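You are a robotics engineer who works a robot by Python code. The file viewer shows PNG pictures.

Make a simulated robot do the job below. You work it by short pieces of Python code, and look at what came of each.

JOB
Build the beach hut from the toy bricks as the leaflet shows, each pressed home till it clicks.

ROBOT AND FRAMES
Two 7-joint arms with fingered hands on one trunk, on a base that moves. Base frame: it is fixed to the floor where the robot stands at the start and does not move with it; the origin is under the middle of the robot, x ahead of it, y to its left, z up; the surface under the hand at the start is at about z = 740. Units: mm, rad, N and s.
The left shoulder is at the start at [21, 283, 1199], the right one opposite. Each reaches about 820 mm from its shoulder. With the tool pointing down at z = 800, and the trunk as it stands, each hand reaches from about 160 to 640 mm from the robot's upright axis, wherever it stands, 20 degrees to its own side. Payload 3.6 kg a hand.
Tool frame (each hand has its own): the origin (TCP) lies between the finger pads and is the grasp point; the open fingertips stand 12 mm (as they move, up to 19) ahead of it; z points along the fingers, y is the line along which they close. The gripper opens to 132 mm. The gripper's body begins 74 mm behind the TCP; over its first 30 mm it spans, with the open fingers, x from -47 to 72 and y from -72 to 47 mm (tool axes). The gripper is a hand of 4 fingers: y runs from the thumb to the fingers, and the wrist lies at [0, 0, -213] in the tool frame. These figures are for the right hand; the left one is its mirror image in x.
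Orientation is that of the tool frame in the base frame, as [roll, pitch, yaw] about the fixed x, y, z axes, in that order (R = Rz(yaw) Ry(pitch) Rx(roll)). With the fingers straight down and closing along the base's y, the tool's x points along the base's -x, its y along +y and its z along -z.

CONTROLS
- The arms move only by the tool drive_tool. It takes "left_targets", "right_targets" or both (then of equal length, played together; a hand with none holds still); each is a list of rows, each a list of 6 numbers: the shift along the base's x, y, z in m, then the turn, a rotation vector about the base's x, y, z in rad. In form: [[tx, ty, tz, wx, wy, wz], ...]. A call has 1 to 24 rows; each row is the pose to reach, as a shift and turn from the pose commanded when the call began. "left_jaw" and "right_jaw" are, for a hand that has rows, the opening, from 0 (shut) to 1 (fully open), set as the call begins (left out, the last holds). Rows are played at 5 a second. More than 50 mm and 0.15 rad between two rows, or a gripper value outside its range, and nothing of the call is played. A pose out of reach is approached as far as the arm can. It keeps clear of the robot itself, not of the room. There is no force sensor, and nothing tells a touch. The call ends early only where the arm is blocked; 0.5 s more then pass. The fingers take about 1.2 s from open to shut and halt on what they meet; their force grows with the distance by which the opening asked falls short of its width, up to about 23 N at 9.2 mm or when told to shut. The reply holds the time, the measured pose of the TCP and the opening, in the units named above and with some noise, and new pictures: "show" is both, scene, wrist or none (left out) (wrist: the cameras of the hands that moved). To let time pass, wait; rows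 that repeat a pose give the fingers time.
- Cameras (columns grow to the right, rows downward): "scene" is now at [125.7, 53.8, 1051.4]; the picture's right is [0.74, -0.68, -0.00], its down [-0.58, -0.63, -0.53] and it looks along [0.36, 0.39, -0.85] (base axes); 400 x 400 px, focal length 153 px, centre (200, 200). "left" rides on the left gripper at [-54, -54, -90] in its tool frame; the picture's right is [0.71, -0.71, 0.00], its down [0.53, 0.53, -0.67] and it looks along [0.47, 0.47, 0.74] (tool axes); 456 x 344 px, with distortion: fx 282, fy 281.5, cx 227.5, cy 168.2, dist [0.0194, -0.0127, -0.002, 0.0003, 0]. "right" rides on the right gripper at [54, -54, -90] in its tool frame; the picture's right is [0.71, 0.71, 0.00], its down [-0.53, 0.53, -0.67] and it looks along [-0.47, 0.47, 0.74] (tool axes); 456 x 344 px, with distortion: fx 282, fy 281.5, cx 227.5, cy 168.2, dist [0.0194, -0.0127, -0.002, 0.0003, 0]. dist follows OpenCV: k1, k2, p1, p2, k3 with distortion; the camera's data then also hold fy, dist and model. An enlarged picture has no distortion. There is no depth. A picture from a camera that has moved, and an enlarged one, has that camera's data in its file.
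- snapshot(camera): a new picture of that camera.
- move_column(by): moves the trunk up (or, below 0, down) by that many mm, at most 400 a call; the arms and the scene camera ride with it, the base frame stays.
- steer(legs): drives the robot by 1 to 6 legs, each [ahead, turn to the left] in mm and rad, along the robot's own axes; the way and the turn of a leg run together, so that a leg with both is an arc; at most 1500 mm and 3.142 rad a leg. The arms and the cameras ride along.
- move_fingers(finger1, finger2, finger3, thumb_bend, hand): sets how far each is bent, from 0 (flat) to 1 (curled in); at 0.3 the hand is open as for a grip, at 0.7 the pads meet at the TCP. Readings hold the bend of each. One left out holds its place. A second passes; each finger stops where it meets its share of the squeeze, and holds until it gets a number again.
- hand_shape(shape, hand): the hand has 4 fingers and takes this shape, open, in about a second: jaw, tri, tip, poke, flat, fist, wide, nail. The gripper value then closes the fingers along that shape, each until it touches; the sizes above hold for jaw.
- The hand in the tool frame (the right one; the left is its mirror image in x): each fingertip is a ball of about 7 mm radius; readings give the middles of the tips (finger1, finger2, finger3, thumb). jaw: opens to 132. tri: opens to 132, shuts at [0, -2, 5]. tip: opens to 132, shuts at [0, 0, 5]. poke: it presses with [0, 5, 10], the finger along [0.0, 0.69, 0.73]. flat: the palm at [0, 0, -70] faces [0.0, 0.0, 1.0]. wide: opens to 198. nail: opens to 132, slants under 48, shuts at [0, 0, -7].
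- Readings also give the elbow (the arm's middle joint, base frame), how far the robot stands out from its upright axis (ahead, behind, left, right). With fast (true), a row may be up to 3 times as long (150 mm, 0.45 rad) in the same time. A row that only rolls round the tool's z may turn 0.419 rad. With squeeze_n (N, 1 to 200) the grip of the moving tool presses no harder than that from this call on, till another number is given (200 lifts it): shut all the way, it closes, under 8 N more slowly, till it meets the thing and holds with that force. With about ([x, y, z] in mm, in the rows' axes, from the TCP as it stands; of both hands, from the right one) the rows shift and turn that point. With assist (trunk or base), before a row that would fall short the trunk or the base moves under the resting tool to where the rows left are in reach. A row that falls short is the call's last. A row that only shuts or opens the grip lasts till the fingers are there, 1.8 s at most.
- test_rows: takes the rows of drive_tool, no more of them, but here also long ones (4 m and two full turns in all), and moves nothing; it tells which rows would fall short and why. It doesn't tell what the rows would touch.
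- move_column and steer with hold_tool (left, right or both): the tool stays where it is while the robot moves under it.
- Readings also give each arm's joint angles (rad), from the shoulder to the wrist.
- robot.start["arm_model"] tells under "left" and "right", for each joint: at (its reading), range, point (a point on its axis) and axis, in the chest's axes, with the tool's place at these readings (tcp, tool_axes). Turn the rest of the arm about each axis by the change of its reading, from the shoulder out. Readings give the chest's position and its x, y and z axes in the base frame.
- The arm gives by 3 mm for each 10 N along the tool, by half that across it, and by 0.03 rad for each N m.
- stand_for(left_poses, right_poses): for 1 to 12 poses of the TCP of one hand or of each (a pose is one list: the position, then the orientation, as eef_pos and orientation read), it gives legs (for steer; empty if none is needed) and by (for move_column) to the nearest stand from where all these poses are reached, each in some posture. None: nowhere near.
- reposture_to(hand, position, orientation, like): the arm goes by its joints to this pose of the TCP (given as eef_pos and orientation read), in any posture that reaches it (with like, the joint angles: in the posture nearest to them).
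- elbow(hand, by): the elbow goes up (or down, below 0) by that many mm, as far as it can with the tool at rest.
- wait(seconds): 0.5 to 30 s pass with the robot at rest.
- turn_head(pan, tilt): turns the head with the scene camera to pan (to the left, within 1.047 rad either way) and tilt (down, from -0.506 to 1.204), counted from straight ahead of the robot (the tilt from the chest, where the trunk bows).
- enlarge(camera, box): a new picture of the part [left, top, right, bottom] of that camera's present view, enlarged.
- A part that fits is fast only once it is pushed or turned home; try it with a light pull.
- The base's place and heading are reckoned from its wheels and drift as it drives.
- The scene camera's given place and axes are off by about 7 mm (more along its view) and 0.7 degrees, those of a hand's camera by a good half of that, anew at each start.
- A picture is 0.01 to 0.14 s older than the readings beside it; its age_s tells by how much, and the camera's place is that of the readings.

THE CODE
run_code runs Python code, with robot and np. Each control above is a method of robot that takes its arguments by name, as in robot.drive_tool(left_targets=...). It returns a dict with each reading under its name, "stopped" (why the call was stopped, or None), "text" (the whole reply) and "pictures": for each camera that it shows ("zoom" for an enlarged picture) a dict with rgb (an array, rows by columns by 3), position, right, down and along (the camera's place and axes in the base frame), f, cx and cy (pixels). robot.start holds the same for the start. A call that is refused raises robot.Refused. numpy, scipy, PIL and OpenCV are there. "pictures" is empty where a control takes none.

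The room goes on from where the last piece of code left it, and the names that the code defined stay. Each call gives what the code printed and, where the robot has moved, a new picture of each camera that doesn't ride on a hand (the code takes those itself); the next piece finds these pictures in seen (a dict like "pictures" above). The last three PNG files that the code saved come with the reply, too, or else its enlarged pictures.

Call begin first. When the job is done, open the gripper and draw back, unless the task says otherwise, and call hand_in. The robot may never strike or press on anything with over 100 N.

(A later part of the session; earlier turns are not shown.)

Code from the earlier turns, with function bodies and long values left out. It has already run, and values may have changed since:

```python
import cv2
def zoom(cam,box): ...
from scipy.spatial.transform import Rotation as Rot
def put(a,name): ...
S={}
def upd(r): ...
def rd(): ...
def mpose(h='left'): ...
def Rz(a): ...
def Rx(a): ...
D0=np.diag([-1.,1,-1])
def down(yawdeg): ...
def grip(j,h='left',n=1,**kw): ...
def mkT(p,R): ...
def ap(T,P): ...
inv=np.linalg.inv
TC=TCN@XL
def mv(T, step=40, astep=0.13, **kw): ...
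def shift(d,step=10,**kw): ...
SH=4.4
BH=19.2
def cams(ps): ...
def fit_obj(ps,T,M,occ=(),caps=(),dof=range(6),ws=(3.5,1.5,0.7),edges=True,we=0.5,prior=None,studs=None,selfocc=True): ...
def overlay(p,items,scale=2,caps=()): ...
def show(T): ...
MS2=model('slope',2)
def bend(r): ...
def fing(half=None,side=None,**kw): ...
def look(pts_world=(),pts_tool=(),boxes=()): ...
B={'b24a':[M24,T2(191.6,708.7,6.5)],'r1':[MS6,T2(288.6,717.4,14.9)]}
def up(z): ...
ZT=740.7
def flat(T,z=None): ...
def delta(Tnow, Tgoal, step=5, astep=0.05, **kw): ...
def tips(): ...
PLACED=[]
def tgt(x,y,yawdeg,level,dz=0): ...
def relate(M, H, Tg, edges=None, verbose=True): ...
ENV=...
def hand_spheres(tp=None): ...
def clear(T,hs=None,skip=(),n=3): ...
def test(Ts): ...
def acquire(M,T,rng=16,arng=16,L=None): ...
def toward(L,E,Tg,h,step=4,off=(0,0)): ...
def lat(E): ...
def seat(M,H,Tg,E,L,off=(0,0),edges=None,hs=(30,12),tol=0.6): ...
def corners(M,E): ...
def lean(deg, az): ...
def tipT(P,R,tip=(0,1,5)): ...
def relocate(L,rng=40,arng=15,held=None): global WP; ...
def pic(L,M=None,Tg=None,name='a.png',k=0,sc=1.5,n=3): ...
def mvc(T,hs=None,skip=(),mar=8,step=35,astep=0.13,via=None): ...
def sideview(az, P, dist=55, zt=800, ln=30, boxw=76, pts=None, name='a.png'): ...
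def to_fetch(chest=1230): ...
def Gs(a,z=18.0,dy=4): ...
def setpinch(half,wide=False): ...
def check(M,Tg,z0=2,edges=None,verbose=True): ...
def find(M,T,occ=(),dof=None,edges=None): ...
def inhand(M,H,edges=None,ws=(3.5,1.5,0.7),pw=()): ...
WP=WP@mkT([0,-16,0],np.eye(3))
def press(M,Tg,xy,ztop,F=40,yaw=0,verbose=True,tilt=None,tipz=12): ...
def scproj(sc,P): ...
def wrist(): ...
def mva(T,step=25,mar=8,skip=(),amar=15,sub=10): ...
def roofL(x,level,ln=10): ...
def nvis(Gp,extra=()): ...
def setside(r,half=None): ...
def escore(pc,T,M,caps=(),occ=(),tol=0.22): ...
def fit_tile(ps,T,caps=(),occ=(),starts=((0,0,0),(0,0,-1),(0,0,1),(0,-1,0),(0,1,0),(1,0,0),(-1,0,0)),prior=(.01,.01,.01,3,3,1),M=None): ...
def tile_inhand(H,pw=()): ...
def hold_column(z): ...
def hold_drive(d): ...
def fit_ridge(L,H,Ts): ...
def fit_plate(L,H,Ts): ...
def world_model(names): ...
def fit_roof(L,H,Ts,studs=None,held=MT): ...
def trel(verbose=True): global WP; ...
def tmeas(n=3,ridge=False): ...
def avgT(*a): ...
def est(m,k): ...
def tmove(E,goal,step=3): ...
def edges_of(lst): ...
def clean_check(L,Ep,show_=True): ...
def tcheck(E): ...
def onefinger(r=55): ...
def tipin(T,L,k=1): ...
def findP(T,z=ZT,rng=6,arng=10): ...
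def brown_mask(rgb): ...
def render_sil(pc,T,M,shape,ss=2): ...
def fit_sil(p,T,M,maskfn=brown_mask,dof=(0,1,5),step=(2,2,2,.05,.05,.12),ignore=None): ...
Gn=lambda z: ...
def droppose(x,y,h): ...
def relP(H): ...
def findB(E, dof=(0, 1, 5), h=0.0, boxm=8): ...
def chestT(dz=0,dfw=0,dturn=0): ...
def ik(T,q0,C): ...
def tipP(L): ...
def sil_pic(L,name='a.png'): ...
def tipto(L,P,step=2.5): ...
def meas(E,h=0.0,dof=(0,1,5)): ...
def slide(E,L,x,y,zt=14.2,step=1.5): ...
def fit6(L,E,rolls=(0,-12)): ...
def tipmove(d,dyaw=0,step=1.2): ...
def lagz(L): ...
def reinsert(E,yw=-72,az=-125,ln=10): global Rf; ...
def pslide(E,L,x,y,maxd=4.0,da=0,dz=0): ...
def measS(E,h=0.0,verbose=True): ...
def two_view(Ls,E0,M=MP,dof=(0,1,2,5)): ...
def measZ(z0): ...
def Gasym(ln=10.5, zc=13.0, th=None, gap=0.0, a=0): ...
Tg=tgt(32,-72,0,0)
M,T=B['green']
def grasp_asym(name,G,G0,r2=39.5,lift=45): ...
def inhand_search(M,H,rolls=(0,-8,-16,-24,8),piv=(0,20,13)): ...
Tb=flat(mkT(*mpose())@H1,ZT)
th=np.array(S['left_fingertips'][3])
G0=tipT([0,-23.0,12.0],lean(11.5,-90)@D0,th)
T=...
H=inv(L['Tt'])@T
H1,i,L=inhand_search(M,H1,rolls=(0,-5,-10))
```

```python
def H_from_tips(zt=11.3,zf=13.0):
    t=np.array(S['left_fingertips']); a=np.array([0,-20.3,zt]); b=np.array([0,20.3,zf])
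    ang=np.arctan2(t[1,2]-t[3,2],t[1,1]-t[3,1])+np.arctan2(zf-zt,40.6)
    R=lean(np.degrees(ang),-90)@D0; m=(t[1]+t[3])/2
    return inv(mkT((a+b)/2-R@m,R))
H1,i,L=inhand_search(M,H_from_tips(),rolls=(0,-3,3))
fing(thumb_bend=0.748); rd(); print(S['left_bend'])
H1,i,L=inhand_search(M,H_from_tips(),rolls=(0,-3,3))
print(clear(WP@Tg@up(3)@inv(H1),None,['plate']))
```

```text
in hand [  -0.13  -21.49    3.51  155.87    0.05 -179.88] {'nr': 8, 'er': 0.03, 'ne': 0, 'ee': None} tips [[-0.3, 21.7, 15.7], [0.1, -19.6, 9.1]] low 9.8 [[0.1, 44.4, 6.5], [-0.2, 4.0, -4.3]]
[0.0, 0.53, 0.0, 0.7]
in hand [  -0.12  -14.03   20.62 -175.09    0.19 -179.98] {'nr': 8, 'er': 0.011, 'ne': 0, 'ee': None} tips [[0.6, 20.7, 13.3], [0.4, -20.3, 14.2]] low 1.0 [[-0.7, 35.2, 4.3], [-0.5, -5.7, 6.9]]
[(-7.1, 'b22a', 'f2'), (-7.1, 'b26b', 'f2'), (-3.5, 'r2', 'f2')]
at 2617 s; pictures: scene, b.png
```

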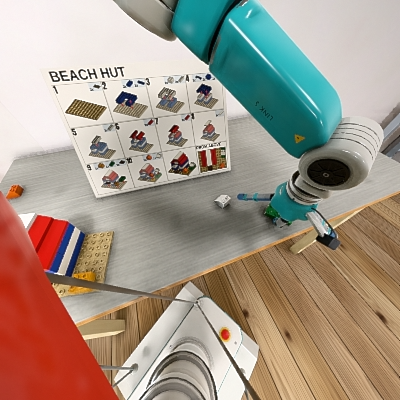

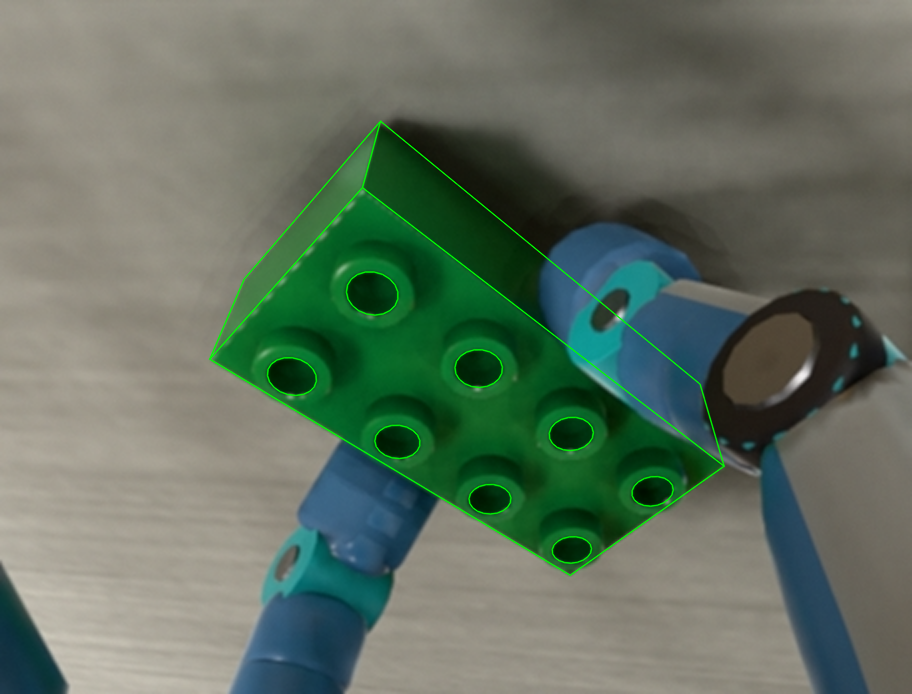

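```python
shift([0,0,3],step=2)
for b in(0.756,0.763,0.769):
    fing(thumb_bend=b); upd(robot.wait(seconds=2.0)); print(b,S['left_bend'])
    H1,i,L=inhand_search(M,H_from_tips(12.5,13.5),rolls=(0,-3,3,-6))
    tl=180-show(inv(H1))[3]%360; print('   tilt',round(tl,1))
    if tl>8: break
upd(robot.wait(seconds=3.0)); H1,i,L=inhand_search(M,H1,rolls=(0,-3,3,-6))
print(clear(WP@Tg@up(3)@inv(H1),None,['plate']))
```

```text
0.756 [0.0, 0.5, 0.0, 0.72]
in hand [   1.56  -20.15    8.94  165.3    -1.89 -176.74] {'nr': 2, 'er': 0.0, 'ne': 0, 'ee': None} tips [[-1.0, 20.2, 14.4], [1.4, -21.0, 9.9]] low 12.4 [[0.4, 40.5, 5.0], [0.2, -0.6, -1.1]]
   tilt 14.7
in hand [   2.22  -20.45    8.96  163.81   -3.15 -173.92] {'nr': 2, 'er': 0.0, 'ne': 0, 'ee': None} tips [[-2.1, 19.6, 15.5], [2.2, -21.3, 9.9]] low 10.7 [[0.4, 40.5, 5.0], [0.2, -0.6, -1.1]]
[(11.2, 'b22a', 'f2'), (11.2, 'b26b', 'f2'), (11.2, 'r2', 'f2')]
at 2624 s; pictures: scene, b.png
```

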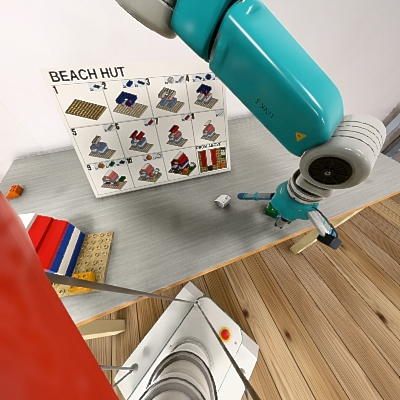

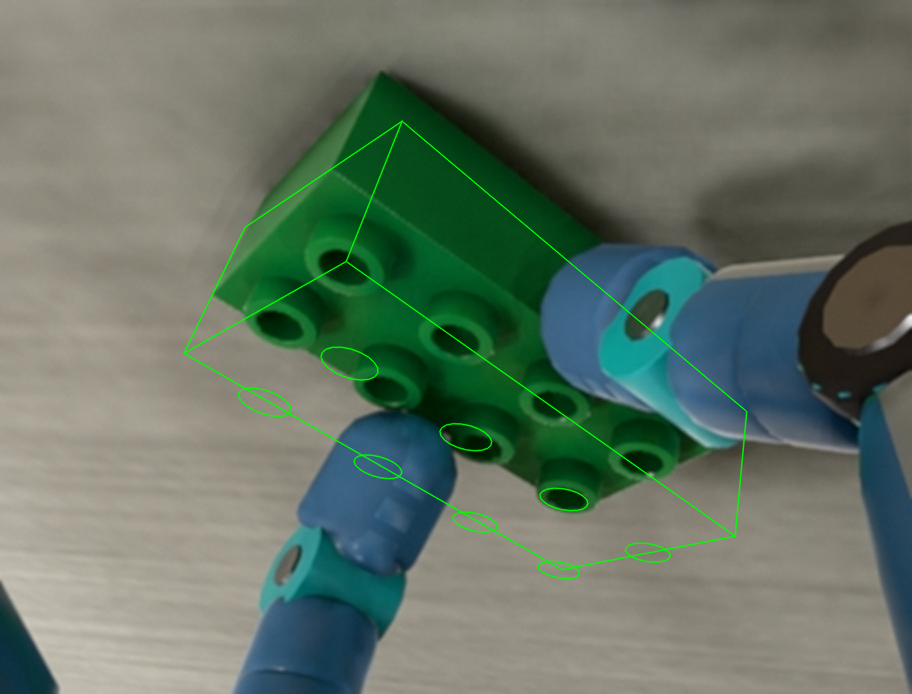

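```python
shift([0,0,12],step=3); shift([0,0,40],step=10)
T,i,L=acquire(M,B['green'][1],rng=10,arng=10); B['green'][1]=flat(T,ZT)
upd(robot.hand_shape(shape='jaw',hand='left')); rd(); grip(0.47); rd(); rd(); print(tips())
def hs4(r): return hand_spheres([[-r,0,5],[0,r,5],[r,0,5],[0,-r,5]])
def G45(a,ln=9,zc=12.0): return tipT([0,0,zc],lean(ln,-90)@down(a),[0,0,5])
for a in(45,-45):
    for ln in(7,9,11):
        G=G45(a,ln); print(a,ln,[clear(WP@Tg@up(3)@G,hs4(r),['plate'],1) for r in(29,34)],nvis(Tg@up(3.5)@G,[(M,Tg@up(3.5))]),np.round(ap(G,np.array([[0,29,5.],[0,-29,5.]])),1).tolist())
```

```text
acquire score 6.8/8 shift [-1.  3.] 1 [ 304.1    26.81  740.99    0.      0.   -130.11] {'nr': 14, 'er': 0.066, 'ne': 0, 'ee': None}
[[-37.7, -0.1, 4.9], [-0.1, 37.7, 5.1], [38.2, 0.3, 4.7], [0.2, -38.7, 4.9]]
45 7 [[(5.0, 'arch', 'f2')], [(3.3, 'arch', 'f2')]] 9 [[-20.5, 20.4, 14.5], [20.5, -20.4, 9.5]]
45 9 [[(6.4, 'arch', 'f2')], [(4.8, 'arch', 'f2')]] 9 [[-20.5, 20.3, 15.2], [20.5, -20.3, 8.8]]
45 11 [[(7.8, 'arch', 'f2')], [(6.2, 'arch', 'f2')]] 9 [[-20.5, 20.1, 15.9], [20.5, -20.1, 8.1]]
-45 7 [[(5.0, 'arch', 'f3')], [(3.3, 'arch', 'f3')]] 3 [[20.5, 20.4, 14.5], [-20.5, -20.4, 9.5]]
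-45 9 [[(6.4, 'arch', 'f3')], [(4.8, 'arch', 'f3')]] 3 [[20.5, 20.3, 15.2], [-20.5, -20.3, 8.8]]
-45 11 [[(7.8, 'arch', 'f3')], [(6.2, 'arch', 'f3')]] 3 [[20.5, 20.1, 15.9], [-20.5, -20.1, 8.1]]
at 2632 s; pictures: scene, 4815_zoom.png
```

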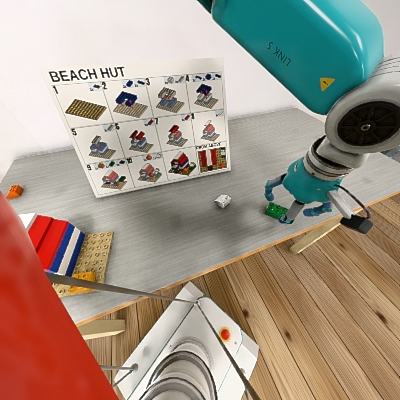

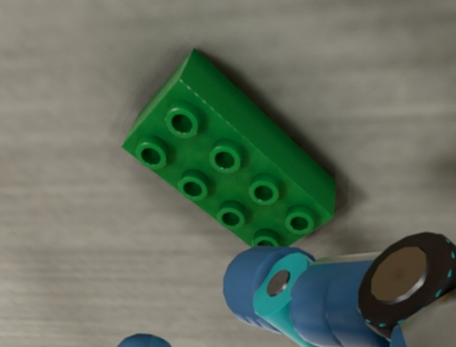

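```python
G=G45(45,9.5,12.6); T=B['green'][1]
mva(up(45)@T@G,step=40,sub=20)
T,i,L=acquire(M,T,rng=8,arng=8); B['green'][1]=flat(T)
mv(up(20)@flat(T)@G,step=12)
T,i,L=find(M,T); delta(L['Tt'],up(7)@flat(T)@G)
for k in range(2):
    T,i,L=find(M,T); delta(L['Tt'],flat(T)@G,step=3)
T,i,L=find(M,T); print('tips',np.round(ap(inv(flat(T))@L['Tt'],np.array(S['left_fingertips'])),1).tolist(),i['nr'])
H=inv(L['Tt'])@T
grip(0.285); rd(); rd(); print(tips())
shift([0,0,8],step=2)
H,i,L=inhand_search(M,H,rolls=(0,-5,5),piv=(0,0,12)); print(np.round(ap(inv(H),np.array(S['left_fingertips'])),1).tolist())
print('world',show(L['Tt']@H),clear(WP@Tg@up(3)@inv(H),None,['plate']))
```

```text
[305.1, 29.4, 803.4] [1.197, 0.319, -1.559, 1.379, -2.059, 1.204, -0.775] [418.6, 282.4, 1125.5] [168, 172, 330]
acquire score 6.6/8 shift [0. 0.] 0 [ 304.11   27.22  739.43   -0.      0.   -130.17] {'nr': 16, 'er': 0.058, 'ne': 0, 'ee': None}
tips [[27.7, 25.6, 17.3], [-25.6, 25.4, 16.7], [-25.9, -27.5, 8.5], [28.6, -27.8, 8.7]] 16
[[-26.9, -0.4, 3.9], [0.2, 27.0, 3.8], [27.9, -0.4, 4.3], [-0.1, -27.9, 4.6]]
in hand [   1.14    0.22   15.55  176.73    3.96 -134.86] {'nr': 8, 'er': 0.02, 'ne': 0, 'ee': None} tips [[-18.2, 19.4, 13.3], [21.1, -18.9, 9.4]] low 7.6 [[0.2, 27.0, 3.8], [-0.1, -27.9, 4.6]]
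[[20.4, 19.3, 13.5], [-18.2, 19.4, 13.3], [-18.2, -19.4, 9.3], [21.1, -18.9, 9.4]]
world [ 303.1    27.23  749.5     4.26   -0.01 -129.85] [(3.5, 'arch', 'f2'), (4.1, 'b22a', 'f2'), (4.4, 'b26b', 'f1')]
at 2646 s; pictures: scene, b.png
```

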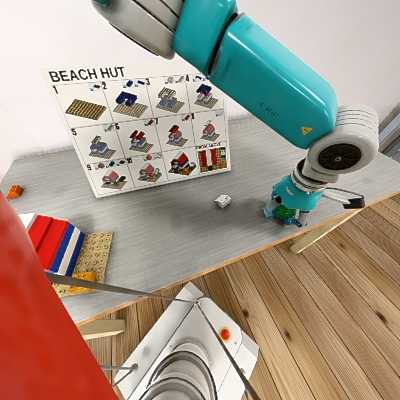

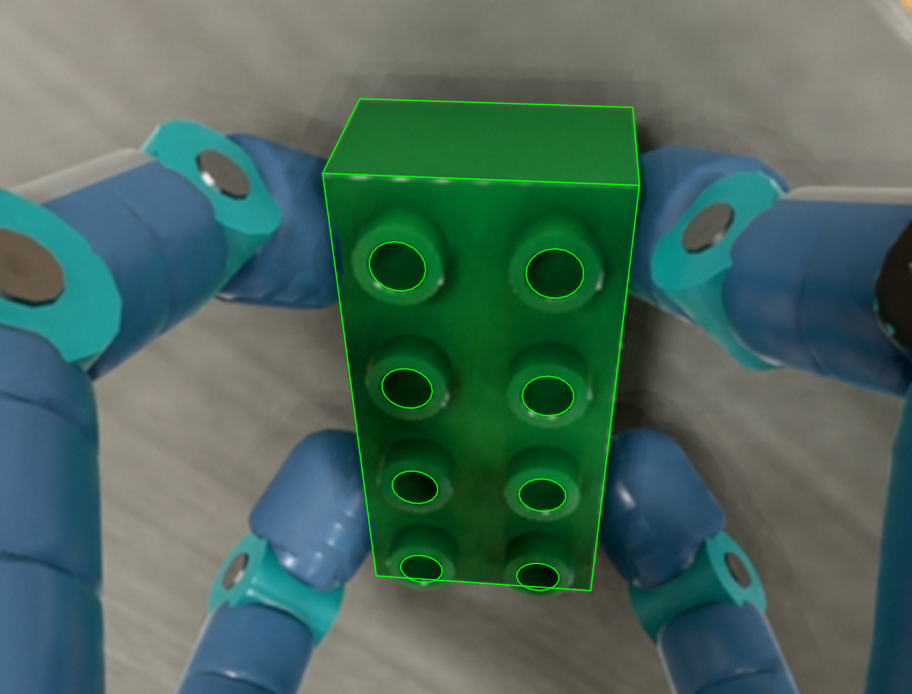

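```python
M=B.pop('green')[0]
shift([0,0,45],step=10)
Rg=lambda yw: Rz(np.radians(yw))@G[:3,:3]
mva(mkT([320,120,820],Rg(-100)),step=60,sub=20)
mva(mkT([340,250,820],Rg(-45)),step=70,sub=20)
mva(mkT([325,370,810],Rg(0)),step=70,sub=20)
hold_column(1385); hold_drive(-175)
A_=mkT([0,-8,0],np.eye(3)); Tg0=tgt(32,-72,0,0); Tg=Tg0@A_@mkT([0,0,0],Rx(np.radians(4.0)))@inv(A_)
H,i,L=inhand(M,H); print(show(inv(H)))
A=WP@mkT([0,-14,42],np.eye(3))@Tg@inv(H); print(test([A,WP@Tg@inv(H)]),clear(WP@Tg@up(3)@inv(H),None,['plate']))
mvc(A,via=[mkT([325,400,A[2,3]],A[:3,:3])],step=20)
H,i,L=inhand(M,H); relocate(L,held=(M,H),rng=12,arng=4)
E,H,L=relate(M,H,Tg); pic(L,M,name='a.png',sc=2); print(S['left_joint angles'])
```

```text
[320.3, 120.7, 820.4] [1.098, 0.532, -1.504, 1.756, -2.152, 1.403, -0.136] [461.9, 338.0, 1118.2] [120, 123, 276]
[337.7, 252.2, 817.6] [0.833, 0.799, -1.375, 2.082, -2.203, 1.574, 0.768] [493.1, 448.7, 1093.6] [65, 67, 223]
[326.3, 370.9, 811.0] [0.497, 1.049, -1.243, 2.328, -2.279, 1.548, 1.452] [485.3, 568.3, 1085.5] [55, 60, 207]
None [-17.8, 343.0, 1384.7] [326.5, 370.8, 810.9] [0.38, 0.82, -1.377, 1.805, -2.477, 1.243, 1.297]
None [-135.6, 480.1, -0.866] [323.1, 374.0, 811.0] [0.649, 0.607, -1.26, 1.232, -2.162, 1.208, 0.895]
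[   1.06   -0.02   15.37  176.86    3.81 -134.85]
every row is in reach [(7.3, 'arch', 'f2'), (7.6, 'b22a', 'f2'), (7.7, 'r2', 'f2')]
relocate [(7.7, 0.0, -1.0, 0.0), (4.3, -3.0, 12.0, 3.0), (4.0, 12.0, -3.0, 4.0)]
E [ -2.86 -10.64  43.31   0.52   0.22   0.11] hand [   1.15   -0.04   15.5   177.      3.73 -134.85] 8 0.014 None | struct 20 0.056
[0.504, 0.785, -1.293, 1.525, -2.281, 1.164, 1.023]
at 2667 s; pictures: scene, a.png
```

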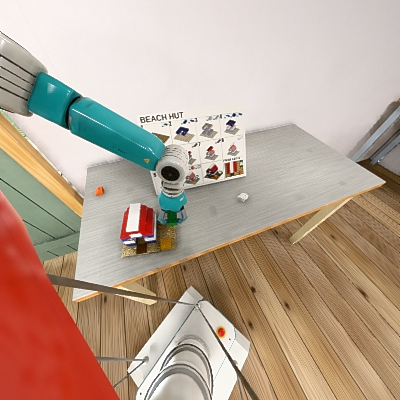

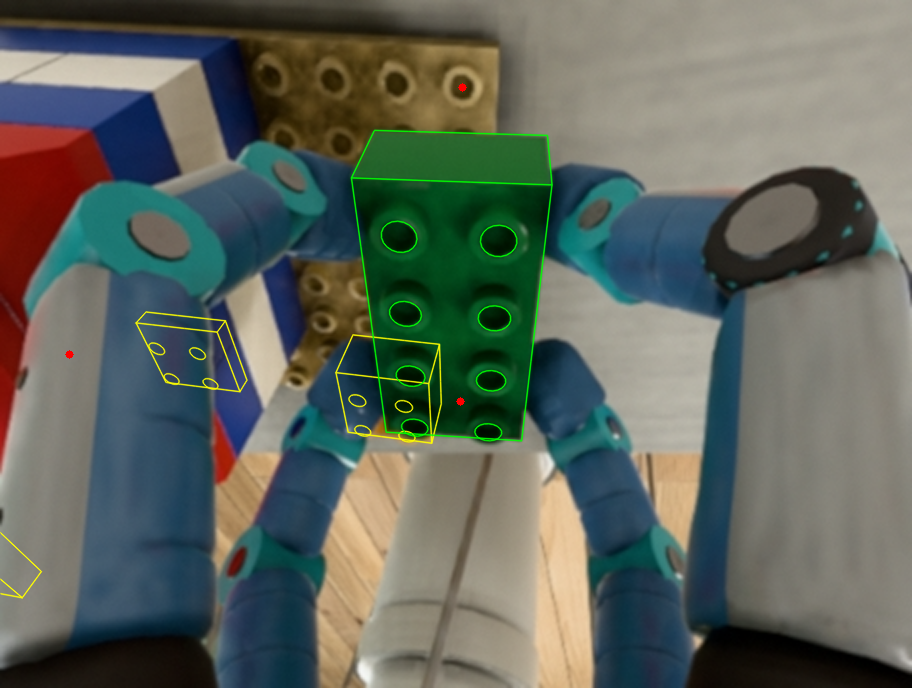

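```python
toward(L,E,Tg,24,off=(0,-6)); E,H,L=relate(M,H,Tg)
toward(L,E,Tg,11,off=(0,-4)); E,H,L=relate(M,H,Tg)
pic(L,M,name='b.png',sc=2)
E,H,L=seat(M,H,Tg,E,L,off=(0,-2),hs=()); pic(L,M,sc=2); print(lat(E),E[2,3],show(inv(Tg0)@Tg@E),show(WP))
```

```text
E [ 1.74 -3.52 25.61 -0.29 -0.38 -0.03] hand [   1.2    -0.04   15.55  177.11    3.71 -134.86] 8 0.011 None | struct 20 0.07
E [ 0.22 -3.32 10.01 -0.19 -0.03  0.1 ] hand [   1.14   -0.01   15.49  177.07    3.65 -134.85] 8 0.018 None | struct 22 0.063
E [ 0.06 -0.41  8.69  0.41  0.45  0.15] hand [   1.15   -0.01   15.5   177.13    3.65 -134.86] 8 0.017 None | struct 18 0.089
E [-0.39  0.62  5.8  -0.16  0.14 -0.27] hand [   1.2    -0.01   15.54  177.17    3.69 -134.86] 8 0.016 None | struct 17 0.037
E [-0.34  0.91  5.62 -0.24 -0.42  0.2 ] hand [   1.17    0.01   15.51  177.16    3.68 -134.86] 8 0.012 None | struct 18 0.05
E [ 0.15  0.76  4.97  0.4   0.22 -0.23] hand [   1.19   -0.     15.54  177.17    3.68 -134.87] 8 0.014 None | struct 17 0.045
E [-0.19 -0.15  6.49 -0.02  0.3   0.17] hand [   1.13   -0.02   15.48  177.19    3.78 -134.87] 8 0.014 None | struct 18 0.044
E [-0.01  0.31  3.49  0.02 -0.13 -0.17] hand [   1.21   -0.04   15.46  177.34    3.74 -134.9 ] 8 0.011 None | struct 17 0.045
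0.3128987200573823 3.4948438288644184 [-0.01  0.05  4.07  4.02 -0.12 -0.18] [267.09 540.95 751.    -0.07   0.14  -1.13]
at 2680 s; pictures: scene, b.png, a.png
```

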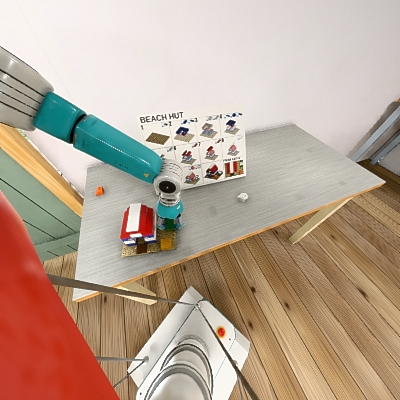

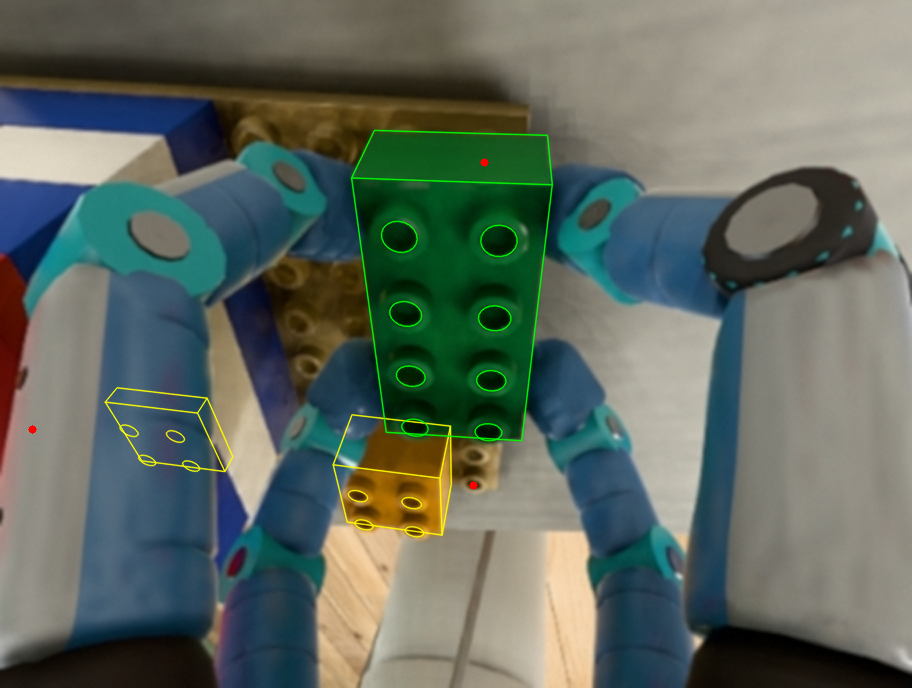

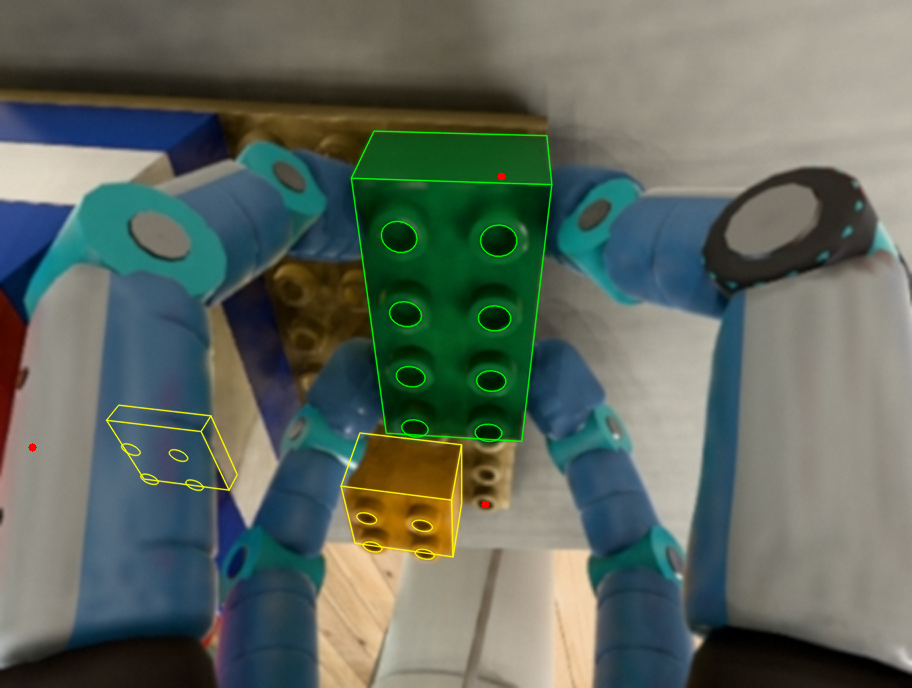

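```python
grip(0.43); rd(); print(tips())
shift([0,0,9],step=3); shift(WP[:3,:3]@[0,-1,12],step=4); shift(WP[:3,:3]@[0,-6,16],step=8)
Tg=Tg0; E,L=check(M,Tg,3.5); pic(L,M,sc=2); print(show(WP))
closed=hand_spheres([[-7,0,5],[0,7,5],[7,0,5],[0,-7,5]])
for ln in(0,5):
  for yw in(45,0,90):
    R_=lean(ln,-90)@down(yw); Gp=Tg@tipT([0,0,BH+SH+6],R_,[0,0,5]); print(ln,yw,clear(WP@Gp,closed,['plate'],2),nvis(Gp,[(M,Tg)]))
```

```text
[[-31.8, -0.2, 4.3], [-0.3, 33.3, 4.6], [32.1, 0.3, 4.6], [0.0, -31.6, 4.7]]
check [ 0.02 -0.05  4.04  2.24 -0.31 -0.14] 16 0.034 None | struct 30 0.054
[267.64 540.26 750.62  -0.01   0.34  -1.03]
0 45 [(11.7, 'b22a', 'f2'), (11.7, 'b26b', 'f1')] 14
0 0 [(0.8, 'b22a', 'f2'), (0.8, 'b26b', 'f2')] 10
0 90 [(0.8, 'b22a', 'f1'), (0.8, 'b26b', 'f1')] 8
5 45 [(14.4, 'b22a', 'f2'), (14.4, 'b26b', 'f1')] 15
5 0 [(3.5, 'r2', 'f2'), (3.9, 'b22a', 'f2')] 9
5 90 [(3.5, 'r2', 'f1'), (3.9, 'b22a', 'f1')] 8
at 2685 s; pictures: scene, a.png
```

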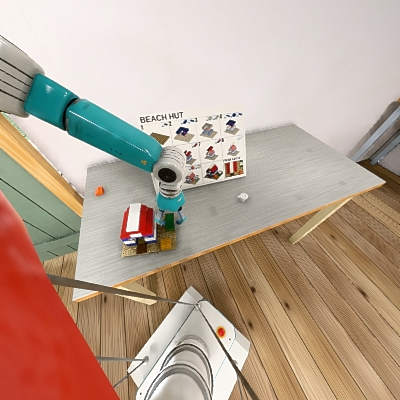

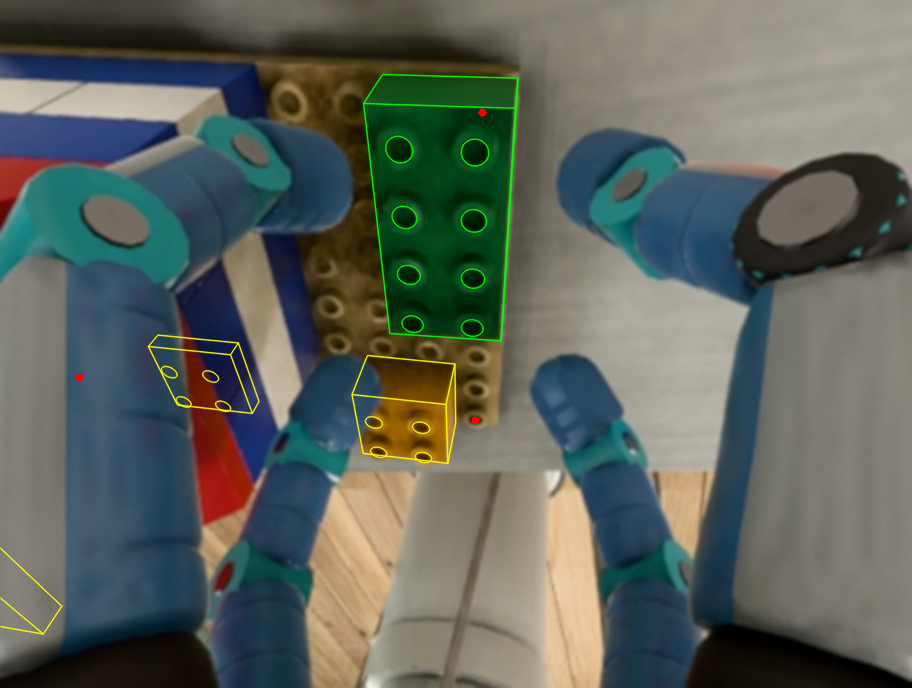

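```python
shift(WP[:3,:3]@[0,-8,8]); grip(0.0); rd(); rd(); print(tips())
mvc(WP@Tg@mkT([0,1,BH+SH+12+18],down(45)),mar=3,step=12)
press(M,Tg,(0,1.0),BH+SH+3.8,F=46,yaw=45)
press(M,Tg,(16,0),BH+SH+1.0,F=45,yaw=45)
press(M,Tg,(-16,0),BH+SH+0.5,F=45,yaw=45)
shift(WP[:3,:3]@[0,-12,20]); grip(0.5)
E,L=check(M,Tg,0.3); print(np.round(corners(M,E)[1],2),show(WP)); pic(L,M,k=2,sc=2)
```

```text
[[-6.8, -0.7, 6.6], [-0.4, 5.6, 3.7], [6.2, 0.0, 5.7], [-0.3, -3.3, 5.6]]
press [[-1.1, -1.3, 1.5], [-0.9, -1.3, 0.5, 10], [-0.1, -2.4, -1.3, 24], [-1.0, -2.1, -3.5, 37], [-1.1, -2.1, -4.2, 45]] [[-0.4, 5.6, 3.7], [-0.3, -3.3, 5.6]]
press [[-1.3, -0.7, 1.1], [-0.6, -1.1, 0.2, 10], [-0.5, -1.6, -0.6, 27], [-0.7, -1.9, -1.2, 45]] [[-0.4, 5.6, 3.7], [0.6, -4.1, 4.6]]
press [[-0.3, -0.2, 0.9], [-0.5, -0.9, -0.1, 10], [-0.5, -1.4, -0.6, 29], [-0.8, -1.6, -1.1, 45]] [[-0.4, 5.6, 3.7], [-0.9, -4.1, 4.5]]
check [ 0.1  -0.06  0.37  0.12 -0.   -0.01] 16 0.038 None | struct 40 0.065
[0.36 0.39 0.36 0.39] [270.6  542.16 750.37   0.05   0.2    0.15]
at 2722 s; pictures: scene, a.png
```

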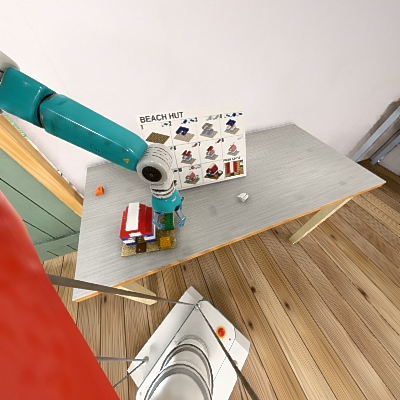

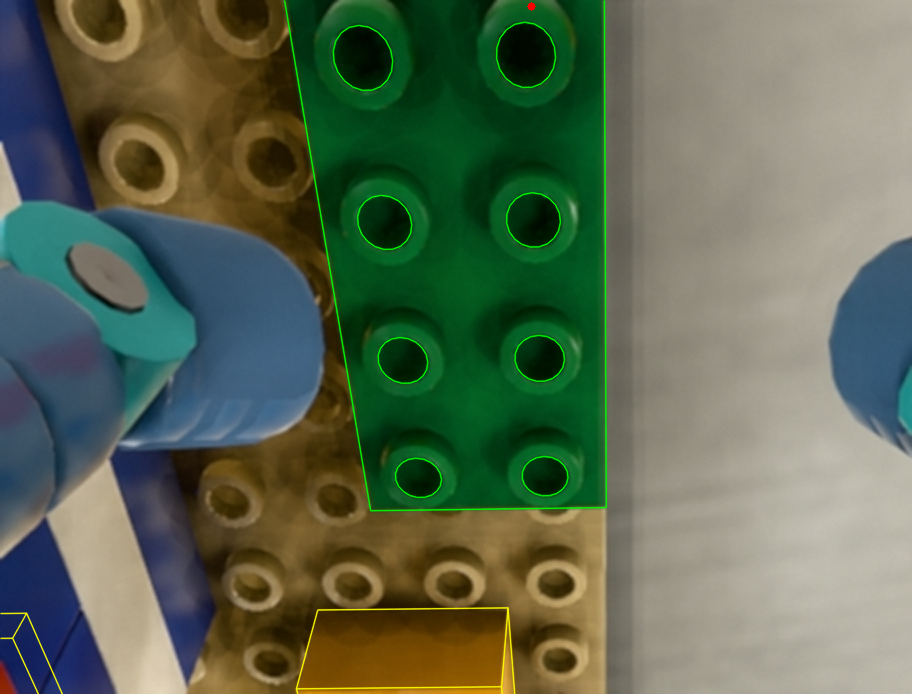

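```python
PLACED.append(('green',M,Tg))
shift(WP[:3,:3]@[0,-25,15]); grip(0.9); rd()
p=sideview(-90,[16,-88,-4.4],dist=55,zt=790,ln=25,pts=[[4,-88,-4.4],[60,-88,-4.4],[-40,-72,-4.4]],name='a.png')
```

```text
at 2729 s; pictures: scene, a.png
```

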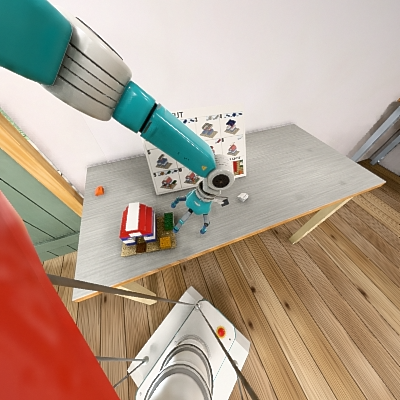

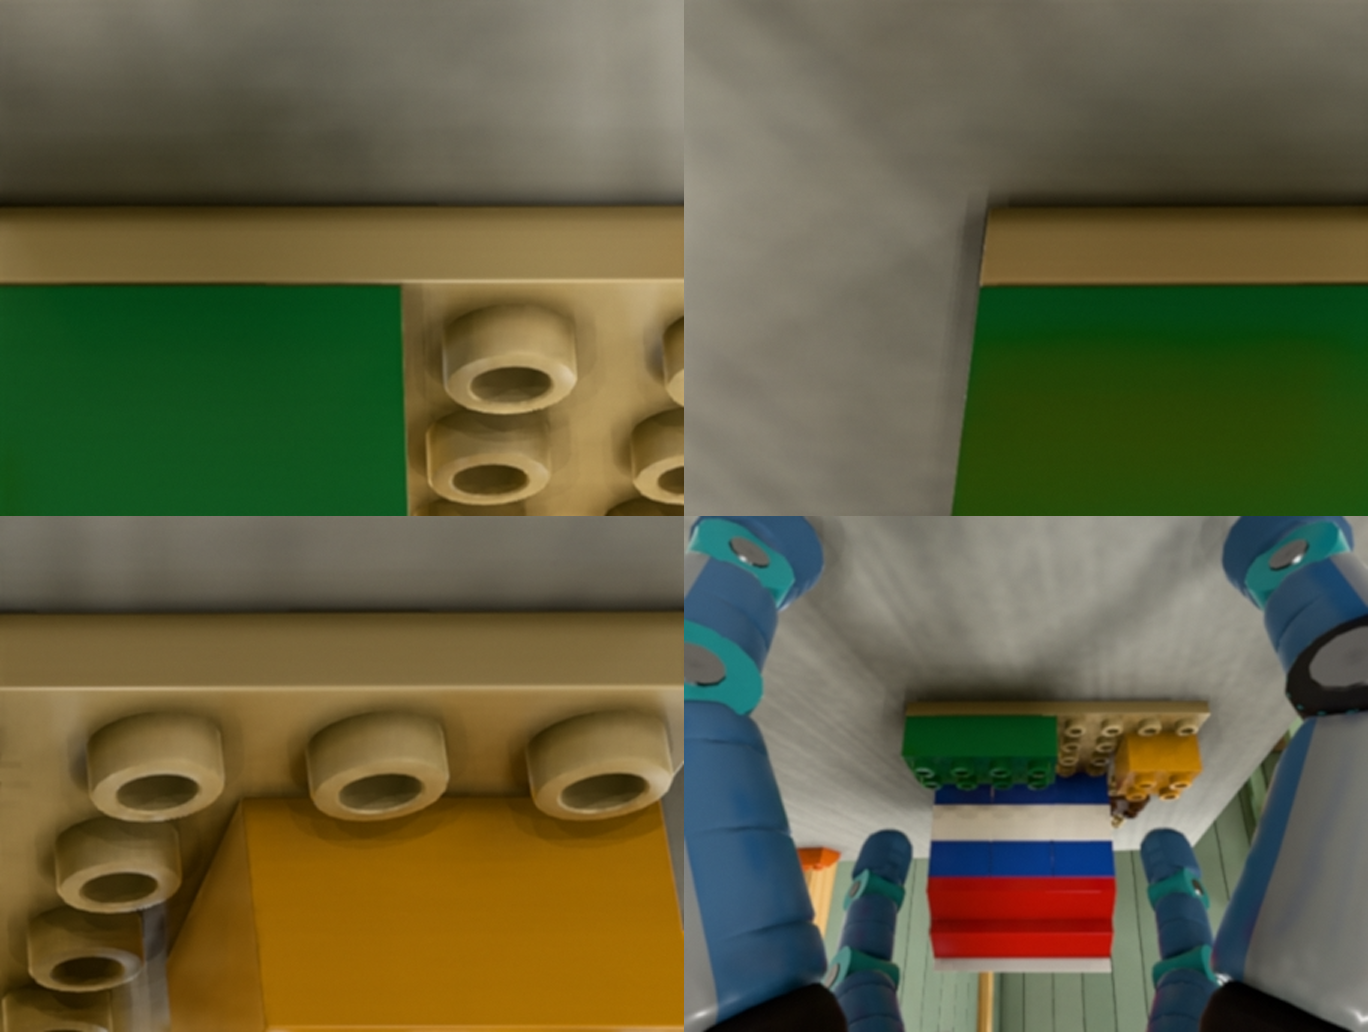

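```python
Tg=tgt(32,-72,-90,1); M=B['wslope'][0]
def Gw(ln,asym=0,zc=13.0,dy=5):
    # slope frame; wall side is local -x; f2 on that side
    R=Rz(np.radians(90))@lean(ln,-90)@D0
    return tipT([0,dy,zc],R,[0,asym,5])
def hsp(half,asym): return hand_spheres([[-103.6,0,-17.3],[0,asym+half,5],[103.6,0,-17.3],[0,asym-half,5]])
for asym in(0,6,10):
    for ln in(0,5,10,15):
        G=Gw(ln,asym); print(asym,ln,[clear(WP@Tg@up(3.3)@G,hsp(hf,asym),['green'],1)[0] for hf in(20.3,25)],nvis(Tg@up(3.5)@G,[(M,Tg@up(3.5))]))
Tg2=tgt(-48,-56,0,1)
for a in(-90,90): print('orange',a,[clear(WP@Tg2@up(3.3)@Gs(a),hsp(hf,0),['yellow'],2) for hf in(20.3,27)],nvis(Tg2@up(3.5)@Gs(a),[(M,Tg2@up(3.5))]))
```

```text
0 0 [(-7.3, 'r2', 'f2'), (-10.0, 'r2', 'f2')] 16
0 5 [(-4.1, 'r2', 'f2'), (-5.2, 'r2', 'f2')] 15
0 10 [(0.4, 'r2', 'f2'), (-2.6, 'r2', 'f2')] 15
0 15 [(3.5, 'r2', 'f2'), (1.6, 'r2', 'f2')] 15
6 0 [(-4.9, 'r2', 'f2'), (-7.5, 'r2', 'f2')] 17
6 5 [(-2.0, 'r2', 'f2'), (-3.3, 'r2', 'f2')] 16
6 10 [(2.4, 'r2', 'f2'), (-0.6, 'r2', 'f2')] 16
6 15 [(5.3, 'r2', 'f2'), (3.3, 'r2', 'f2')] 14
10 0 [(-3.4, 'r2', 'f2'), (-5.5, 'r2', 'f2')] 17
10 5 [(-0.3, 'r2', 'f2'), (-1.8, 'r2', 'f2')] 16
10 10 [(3.8, 'r2', 'f2'), (1.0, 'r2', 'f2')] 16
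10 15 [(6.7, 'r2', 'f2'), (4.7, 'r2', 'f2')] 15
orange -90 [[(6.3, 'r3', 'f3'), (6.5, 'r4', 'f3')], [(6.3, 'r3', 'f3'), (6.5, 'r4', 'f3')]] 22
orange 90 [[(6.2, 'r3', 'f1'), (6.5, 'r4', 'f1')], [(6.2, 'r3', 'f1'), (6.5, 'r4', 'f1')]] 9
at 2729 s; pictures: none, as the robot has not moved
```

```python
cur=mkT(*mpose()); mvc(mkT([280,380,880],down(0)),via=[mkT([cur[0,3],cur[1,3],880],cur[:3,:3])],step=25)
upd(robot.hand_shape(shape='wide',hand='left')); rd(); rd(); setpinch(18.5)
to_fetch(1230)
mva(mkT([330,60,880],down(-100)),step=70,sub=30)
sc=robot.snapshot(camera='scene')['pictures']['scene']
V=ENV['leaflet']['V']
def leafpt(s,t): return V[0]+s*(V[1]-V[0])+t*(V[2]-V[0])
ims=[]
for s in(0.37,0.62,0.87):
    uv=scproj(sc,leafpt(s,0.2))[0]; h=22
    ims.append(cv2.resize(zoom('scene',[int(uv[0]-h),int(uv[1]-h),int(uv[0]+h),int(uv[1]+h)])['rgb'],(520,520),interpolation=cv2.INTER_CUBIC))
put(np.hstack(ims),'b.png')
T=flat(B['wslope'][1],ZT); G=Gw(11,0,12.4,4); Tq=T@G
print(show(Tq),clear(Tq,None,['wslope']),test([up(55)@Tq,Tq]))
```

```text
base [-27.8, 352.9, -0.859] [337.8, 273.9, 961.1]
chest [-23.5, 348.3, 1230.5] [340.0, 275.4, 805.1]
[328.9, 58.1, 881.0] [1.194, 0.476, -1.316, 1.489, -1.873, 1.419, -1.218] [446.8, 319.2, 1147.5] [152, 154, 295]
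[369.28 163.66 758.01 169.     0.    35.61] [(-0.2, 'table', 'f4'), (21.6, 'foot', 'f3'), (26.6, 'leaflet', 'f3')] every row is in reach
at 2749 s; pictures: scene, b.png
```

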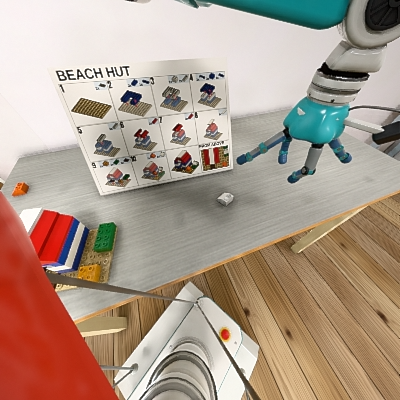

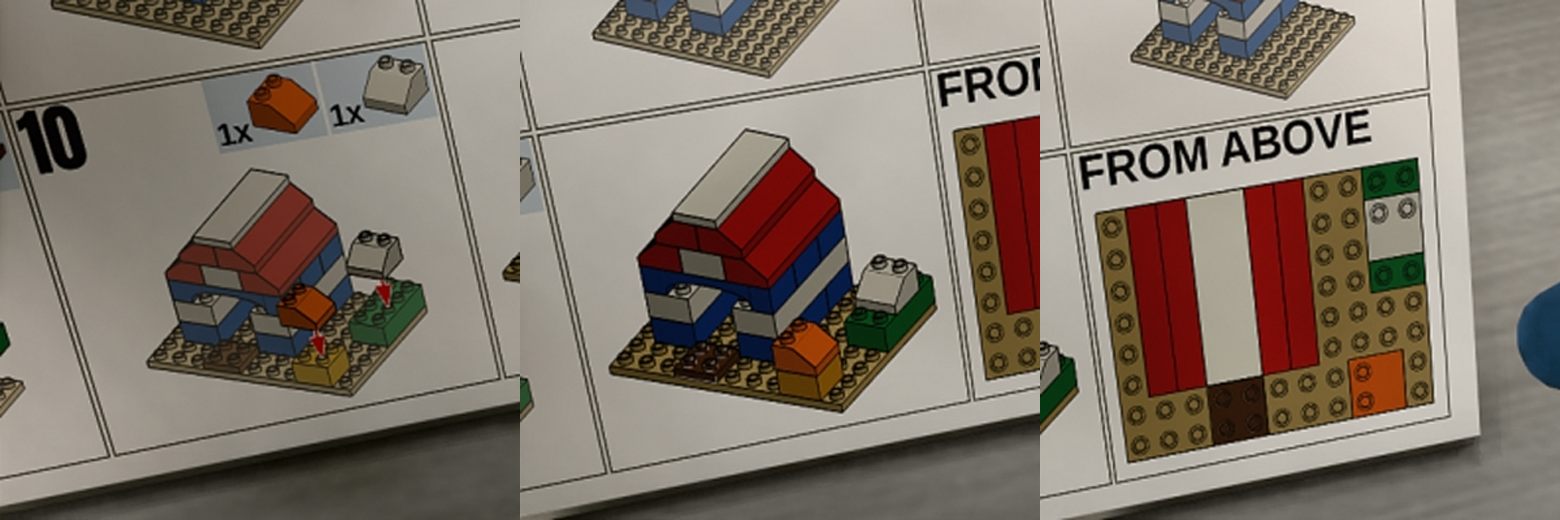

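```python
G=Gw(11,0,13.0,4); Tq=T@G
mva(mkT([340,130,870],Tq[:3,:3]),step=50,sub=25)
mva(up(50)@Tq,step=40,sub=20)
FIXROLL=False
T,i,L=acquire(M,T,rng=12,arng=10)
def findS(T):
    L=look([ap(T,MS2['V']+np.sign(MS2['V']*[1,1,0])*5)])
    Tc,i=fit_obj(L['ps'],inv(L['Wc'])@flat(T),MS2,caps=L['caps'],edges=False,dof=[0,1,5])
    Tc,i=fit_obj(L['ps'][1:],Tc,MS2,caps=L['caps'],edges=True,dof=[0,1,2,5],ws=(1.2,0.7)); L['Tc']=Tc
    return L['Wc']@Tc,i,L
T,i,L=findS(T); print(show(T),i)
mv(up(22)@flat(T)@G,step=10)
T,i,L=findS(T); print(show(T),i); delta(L['Tt'],up(12)@flat(T)@G,step=4)
T,i,L=findS(T); print(show(T),i,np.round(ap(inv(flat(T))@L['Tt'],np.array(S['left_fingertips'][1::2])),1).tolist())
put(overlay(L['ps'][1],[(M,L['Tc'],(0,255,0))],2),'a.png')
```

```text
[341.6, 132.7, 869.4] [1.162, 0.724, -1.484, 1.927, -2.122, 1.293, -1.703] [488.2, 382.9, 1161.8] [127, 116, 241]
[369.9, 162.1, 810.7] [1.047, 0.778, -1.553, 1.88, -2.255, 1.164, -1.744] [492.9, 415.8, 1134.8] [99, 93, 230]
acquire score 1.8/2 shift [0. 2.] -1 [371.2  164.39 740.7    0.     0.   124.91] {'nr': 4, 'er': 0.07, 'ne': 0, 'ee': None}
[371.33 164.4  741.01   0.     0.   124.73] {'nr': 2, 'er': 0.155, 'ne': 94, 'ee': 0.051}
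[370.36 164.36 740.51   0.     0.   124.96] {'nr': 2, 'er': 0.207, 'ne': 71, 'ee': 0.078}
[370.54 163.94 741.96   0.     0.   124.98] {'nr': 2, 'er': 0.222, 'ne': 73, 'ee': 0.082} [[-26.6, 4.9, 29.5], [25.7, 5.2, 18.7]]
at 2757 s; pictures: scene, a.png
```

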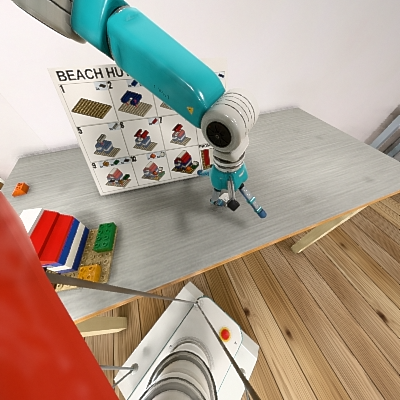

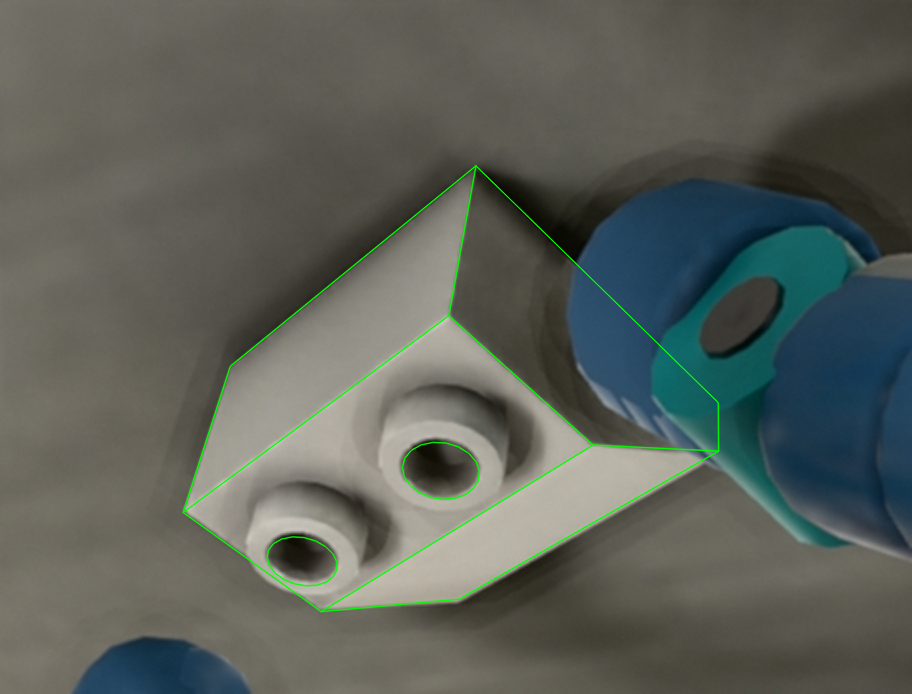

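```python
delta(L['Tt'],up(3)@flat(T,ZT+0.3)@G,step=3)
T,i,L=findS(T); delta(L['Tt'],flat(T)@G,step=2)
T,i,L=findS(T); print(show(T),np.round(ap(inv(flat(T))@L['Tt'],np.array(S['left_fingertips'][1::2])),1).tolist())
H=inv(L['Tt'])@T
fing(half=11); rd(); print(tips()[1::2])
shift([0,0,8],step=2)
def inhandS(H,pw=(),starts=(0,4,-4)):
    L=look(pts_world=pw,pts_tool=[ap(H,MS2['V']*[1.15,1.15,1.3])]); best=None; pc=cams(L['ps'][-1:])[0]; A=mkT([0,4,13],np.eye(3))
    for rl in starts:
        H0=H@A@mkT([0,0,0],Rot.from_rotvec([0,np.radians(rl),0]).as_matrix())@inv(A)
        Tc,i=fit_obj(L['ps'][-1:],inv(TC)@H0,MS2,caps=L['caps'],edges=False,ws=(3.5,1.2),dof=[0,1,2],prior=[.05,.05,.05,1,1,1])
        Tc,i=fit_obj(L['ps'][-1:],Tc,MS2,caps=L['caps'],edges=True,ws=(1.5,1.0,0.6)); s=escore(pc,Tc,MS2,L['caps'],tol=0.2); i['in']=s
        sc_=s[0]/s[1]+0.1*i['nr']
        if best is None or sc_>best[0]: best=(sc_,Tc,i)
        if s[0]/s[1]>0.85 and i['nr']==2: break
    L['Tc']=best[1]; return TC@best[1],best[2],L
H,i,L=inhandS(H); print(show(inv(H)),i,'world',show(L['Tt']@H),np.round(ap(inv(H),np.array(S['left_fingertips'][1::2])),1).tolist())
put(overlay(L['ps'][1],[(M,L['Tc'],(0,255,0))],2),'a.png')
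print(clear(WP@Tg@up(3.3)@inv(H),None,['green'],2))
```

```text
[371.15 164.7  740.61   0.     0.   124.71] [[-25.3, 4.0, 18.7], [27.0, 4.3, 8.2]]
[[-1.0, 23.2, 7.0], [-0.6, -18.0, 3.9]]
[  3.47   4.15  18.53 165.36   1.14 -89.76] {'nr': 2, 'er': 0.13, 'ne': 79, 'ee': 0.06, 'in': (79, 84)} world [372.38 164.75 746.93  -0.99  -3.84 124.51] [[-20.8, 5.1, 17.6], [19.9, 5.0, 10.2]]
[(4.4, 'r2', 'f2'), (6.9, 'b26b', 'f2')]
at 2764 s; pictures: scene, a.png
```

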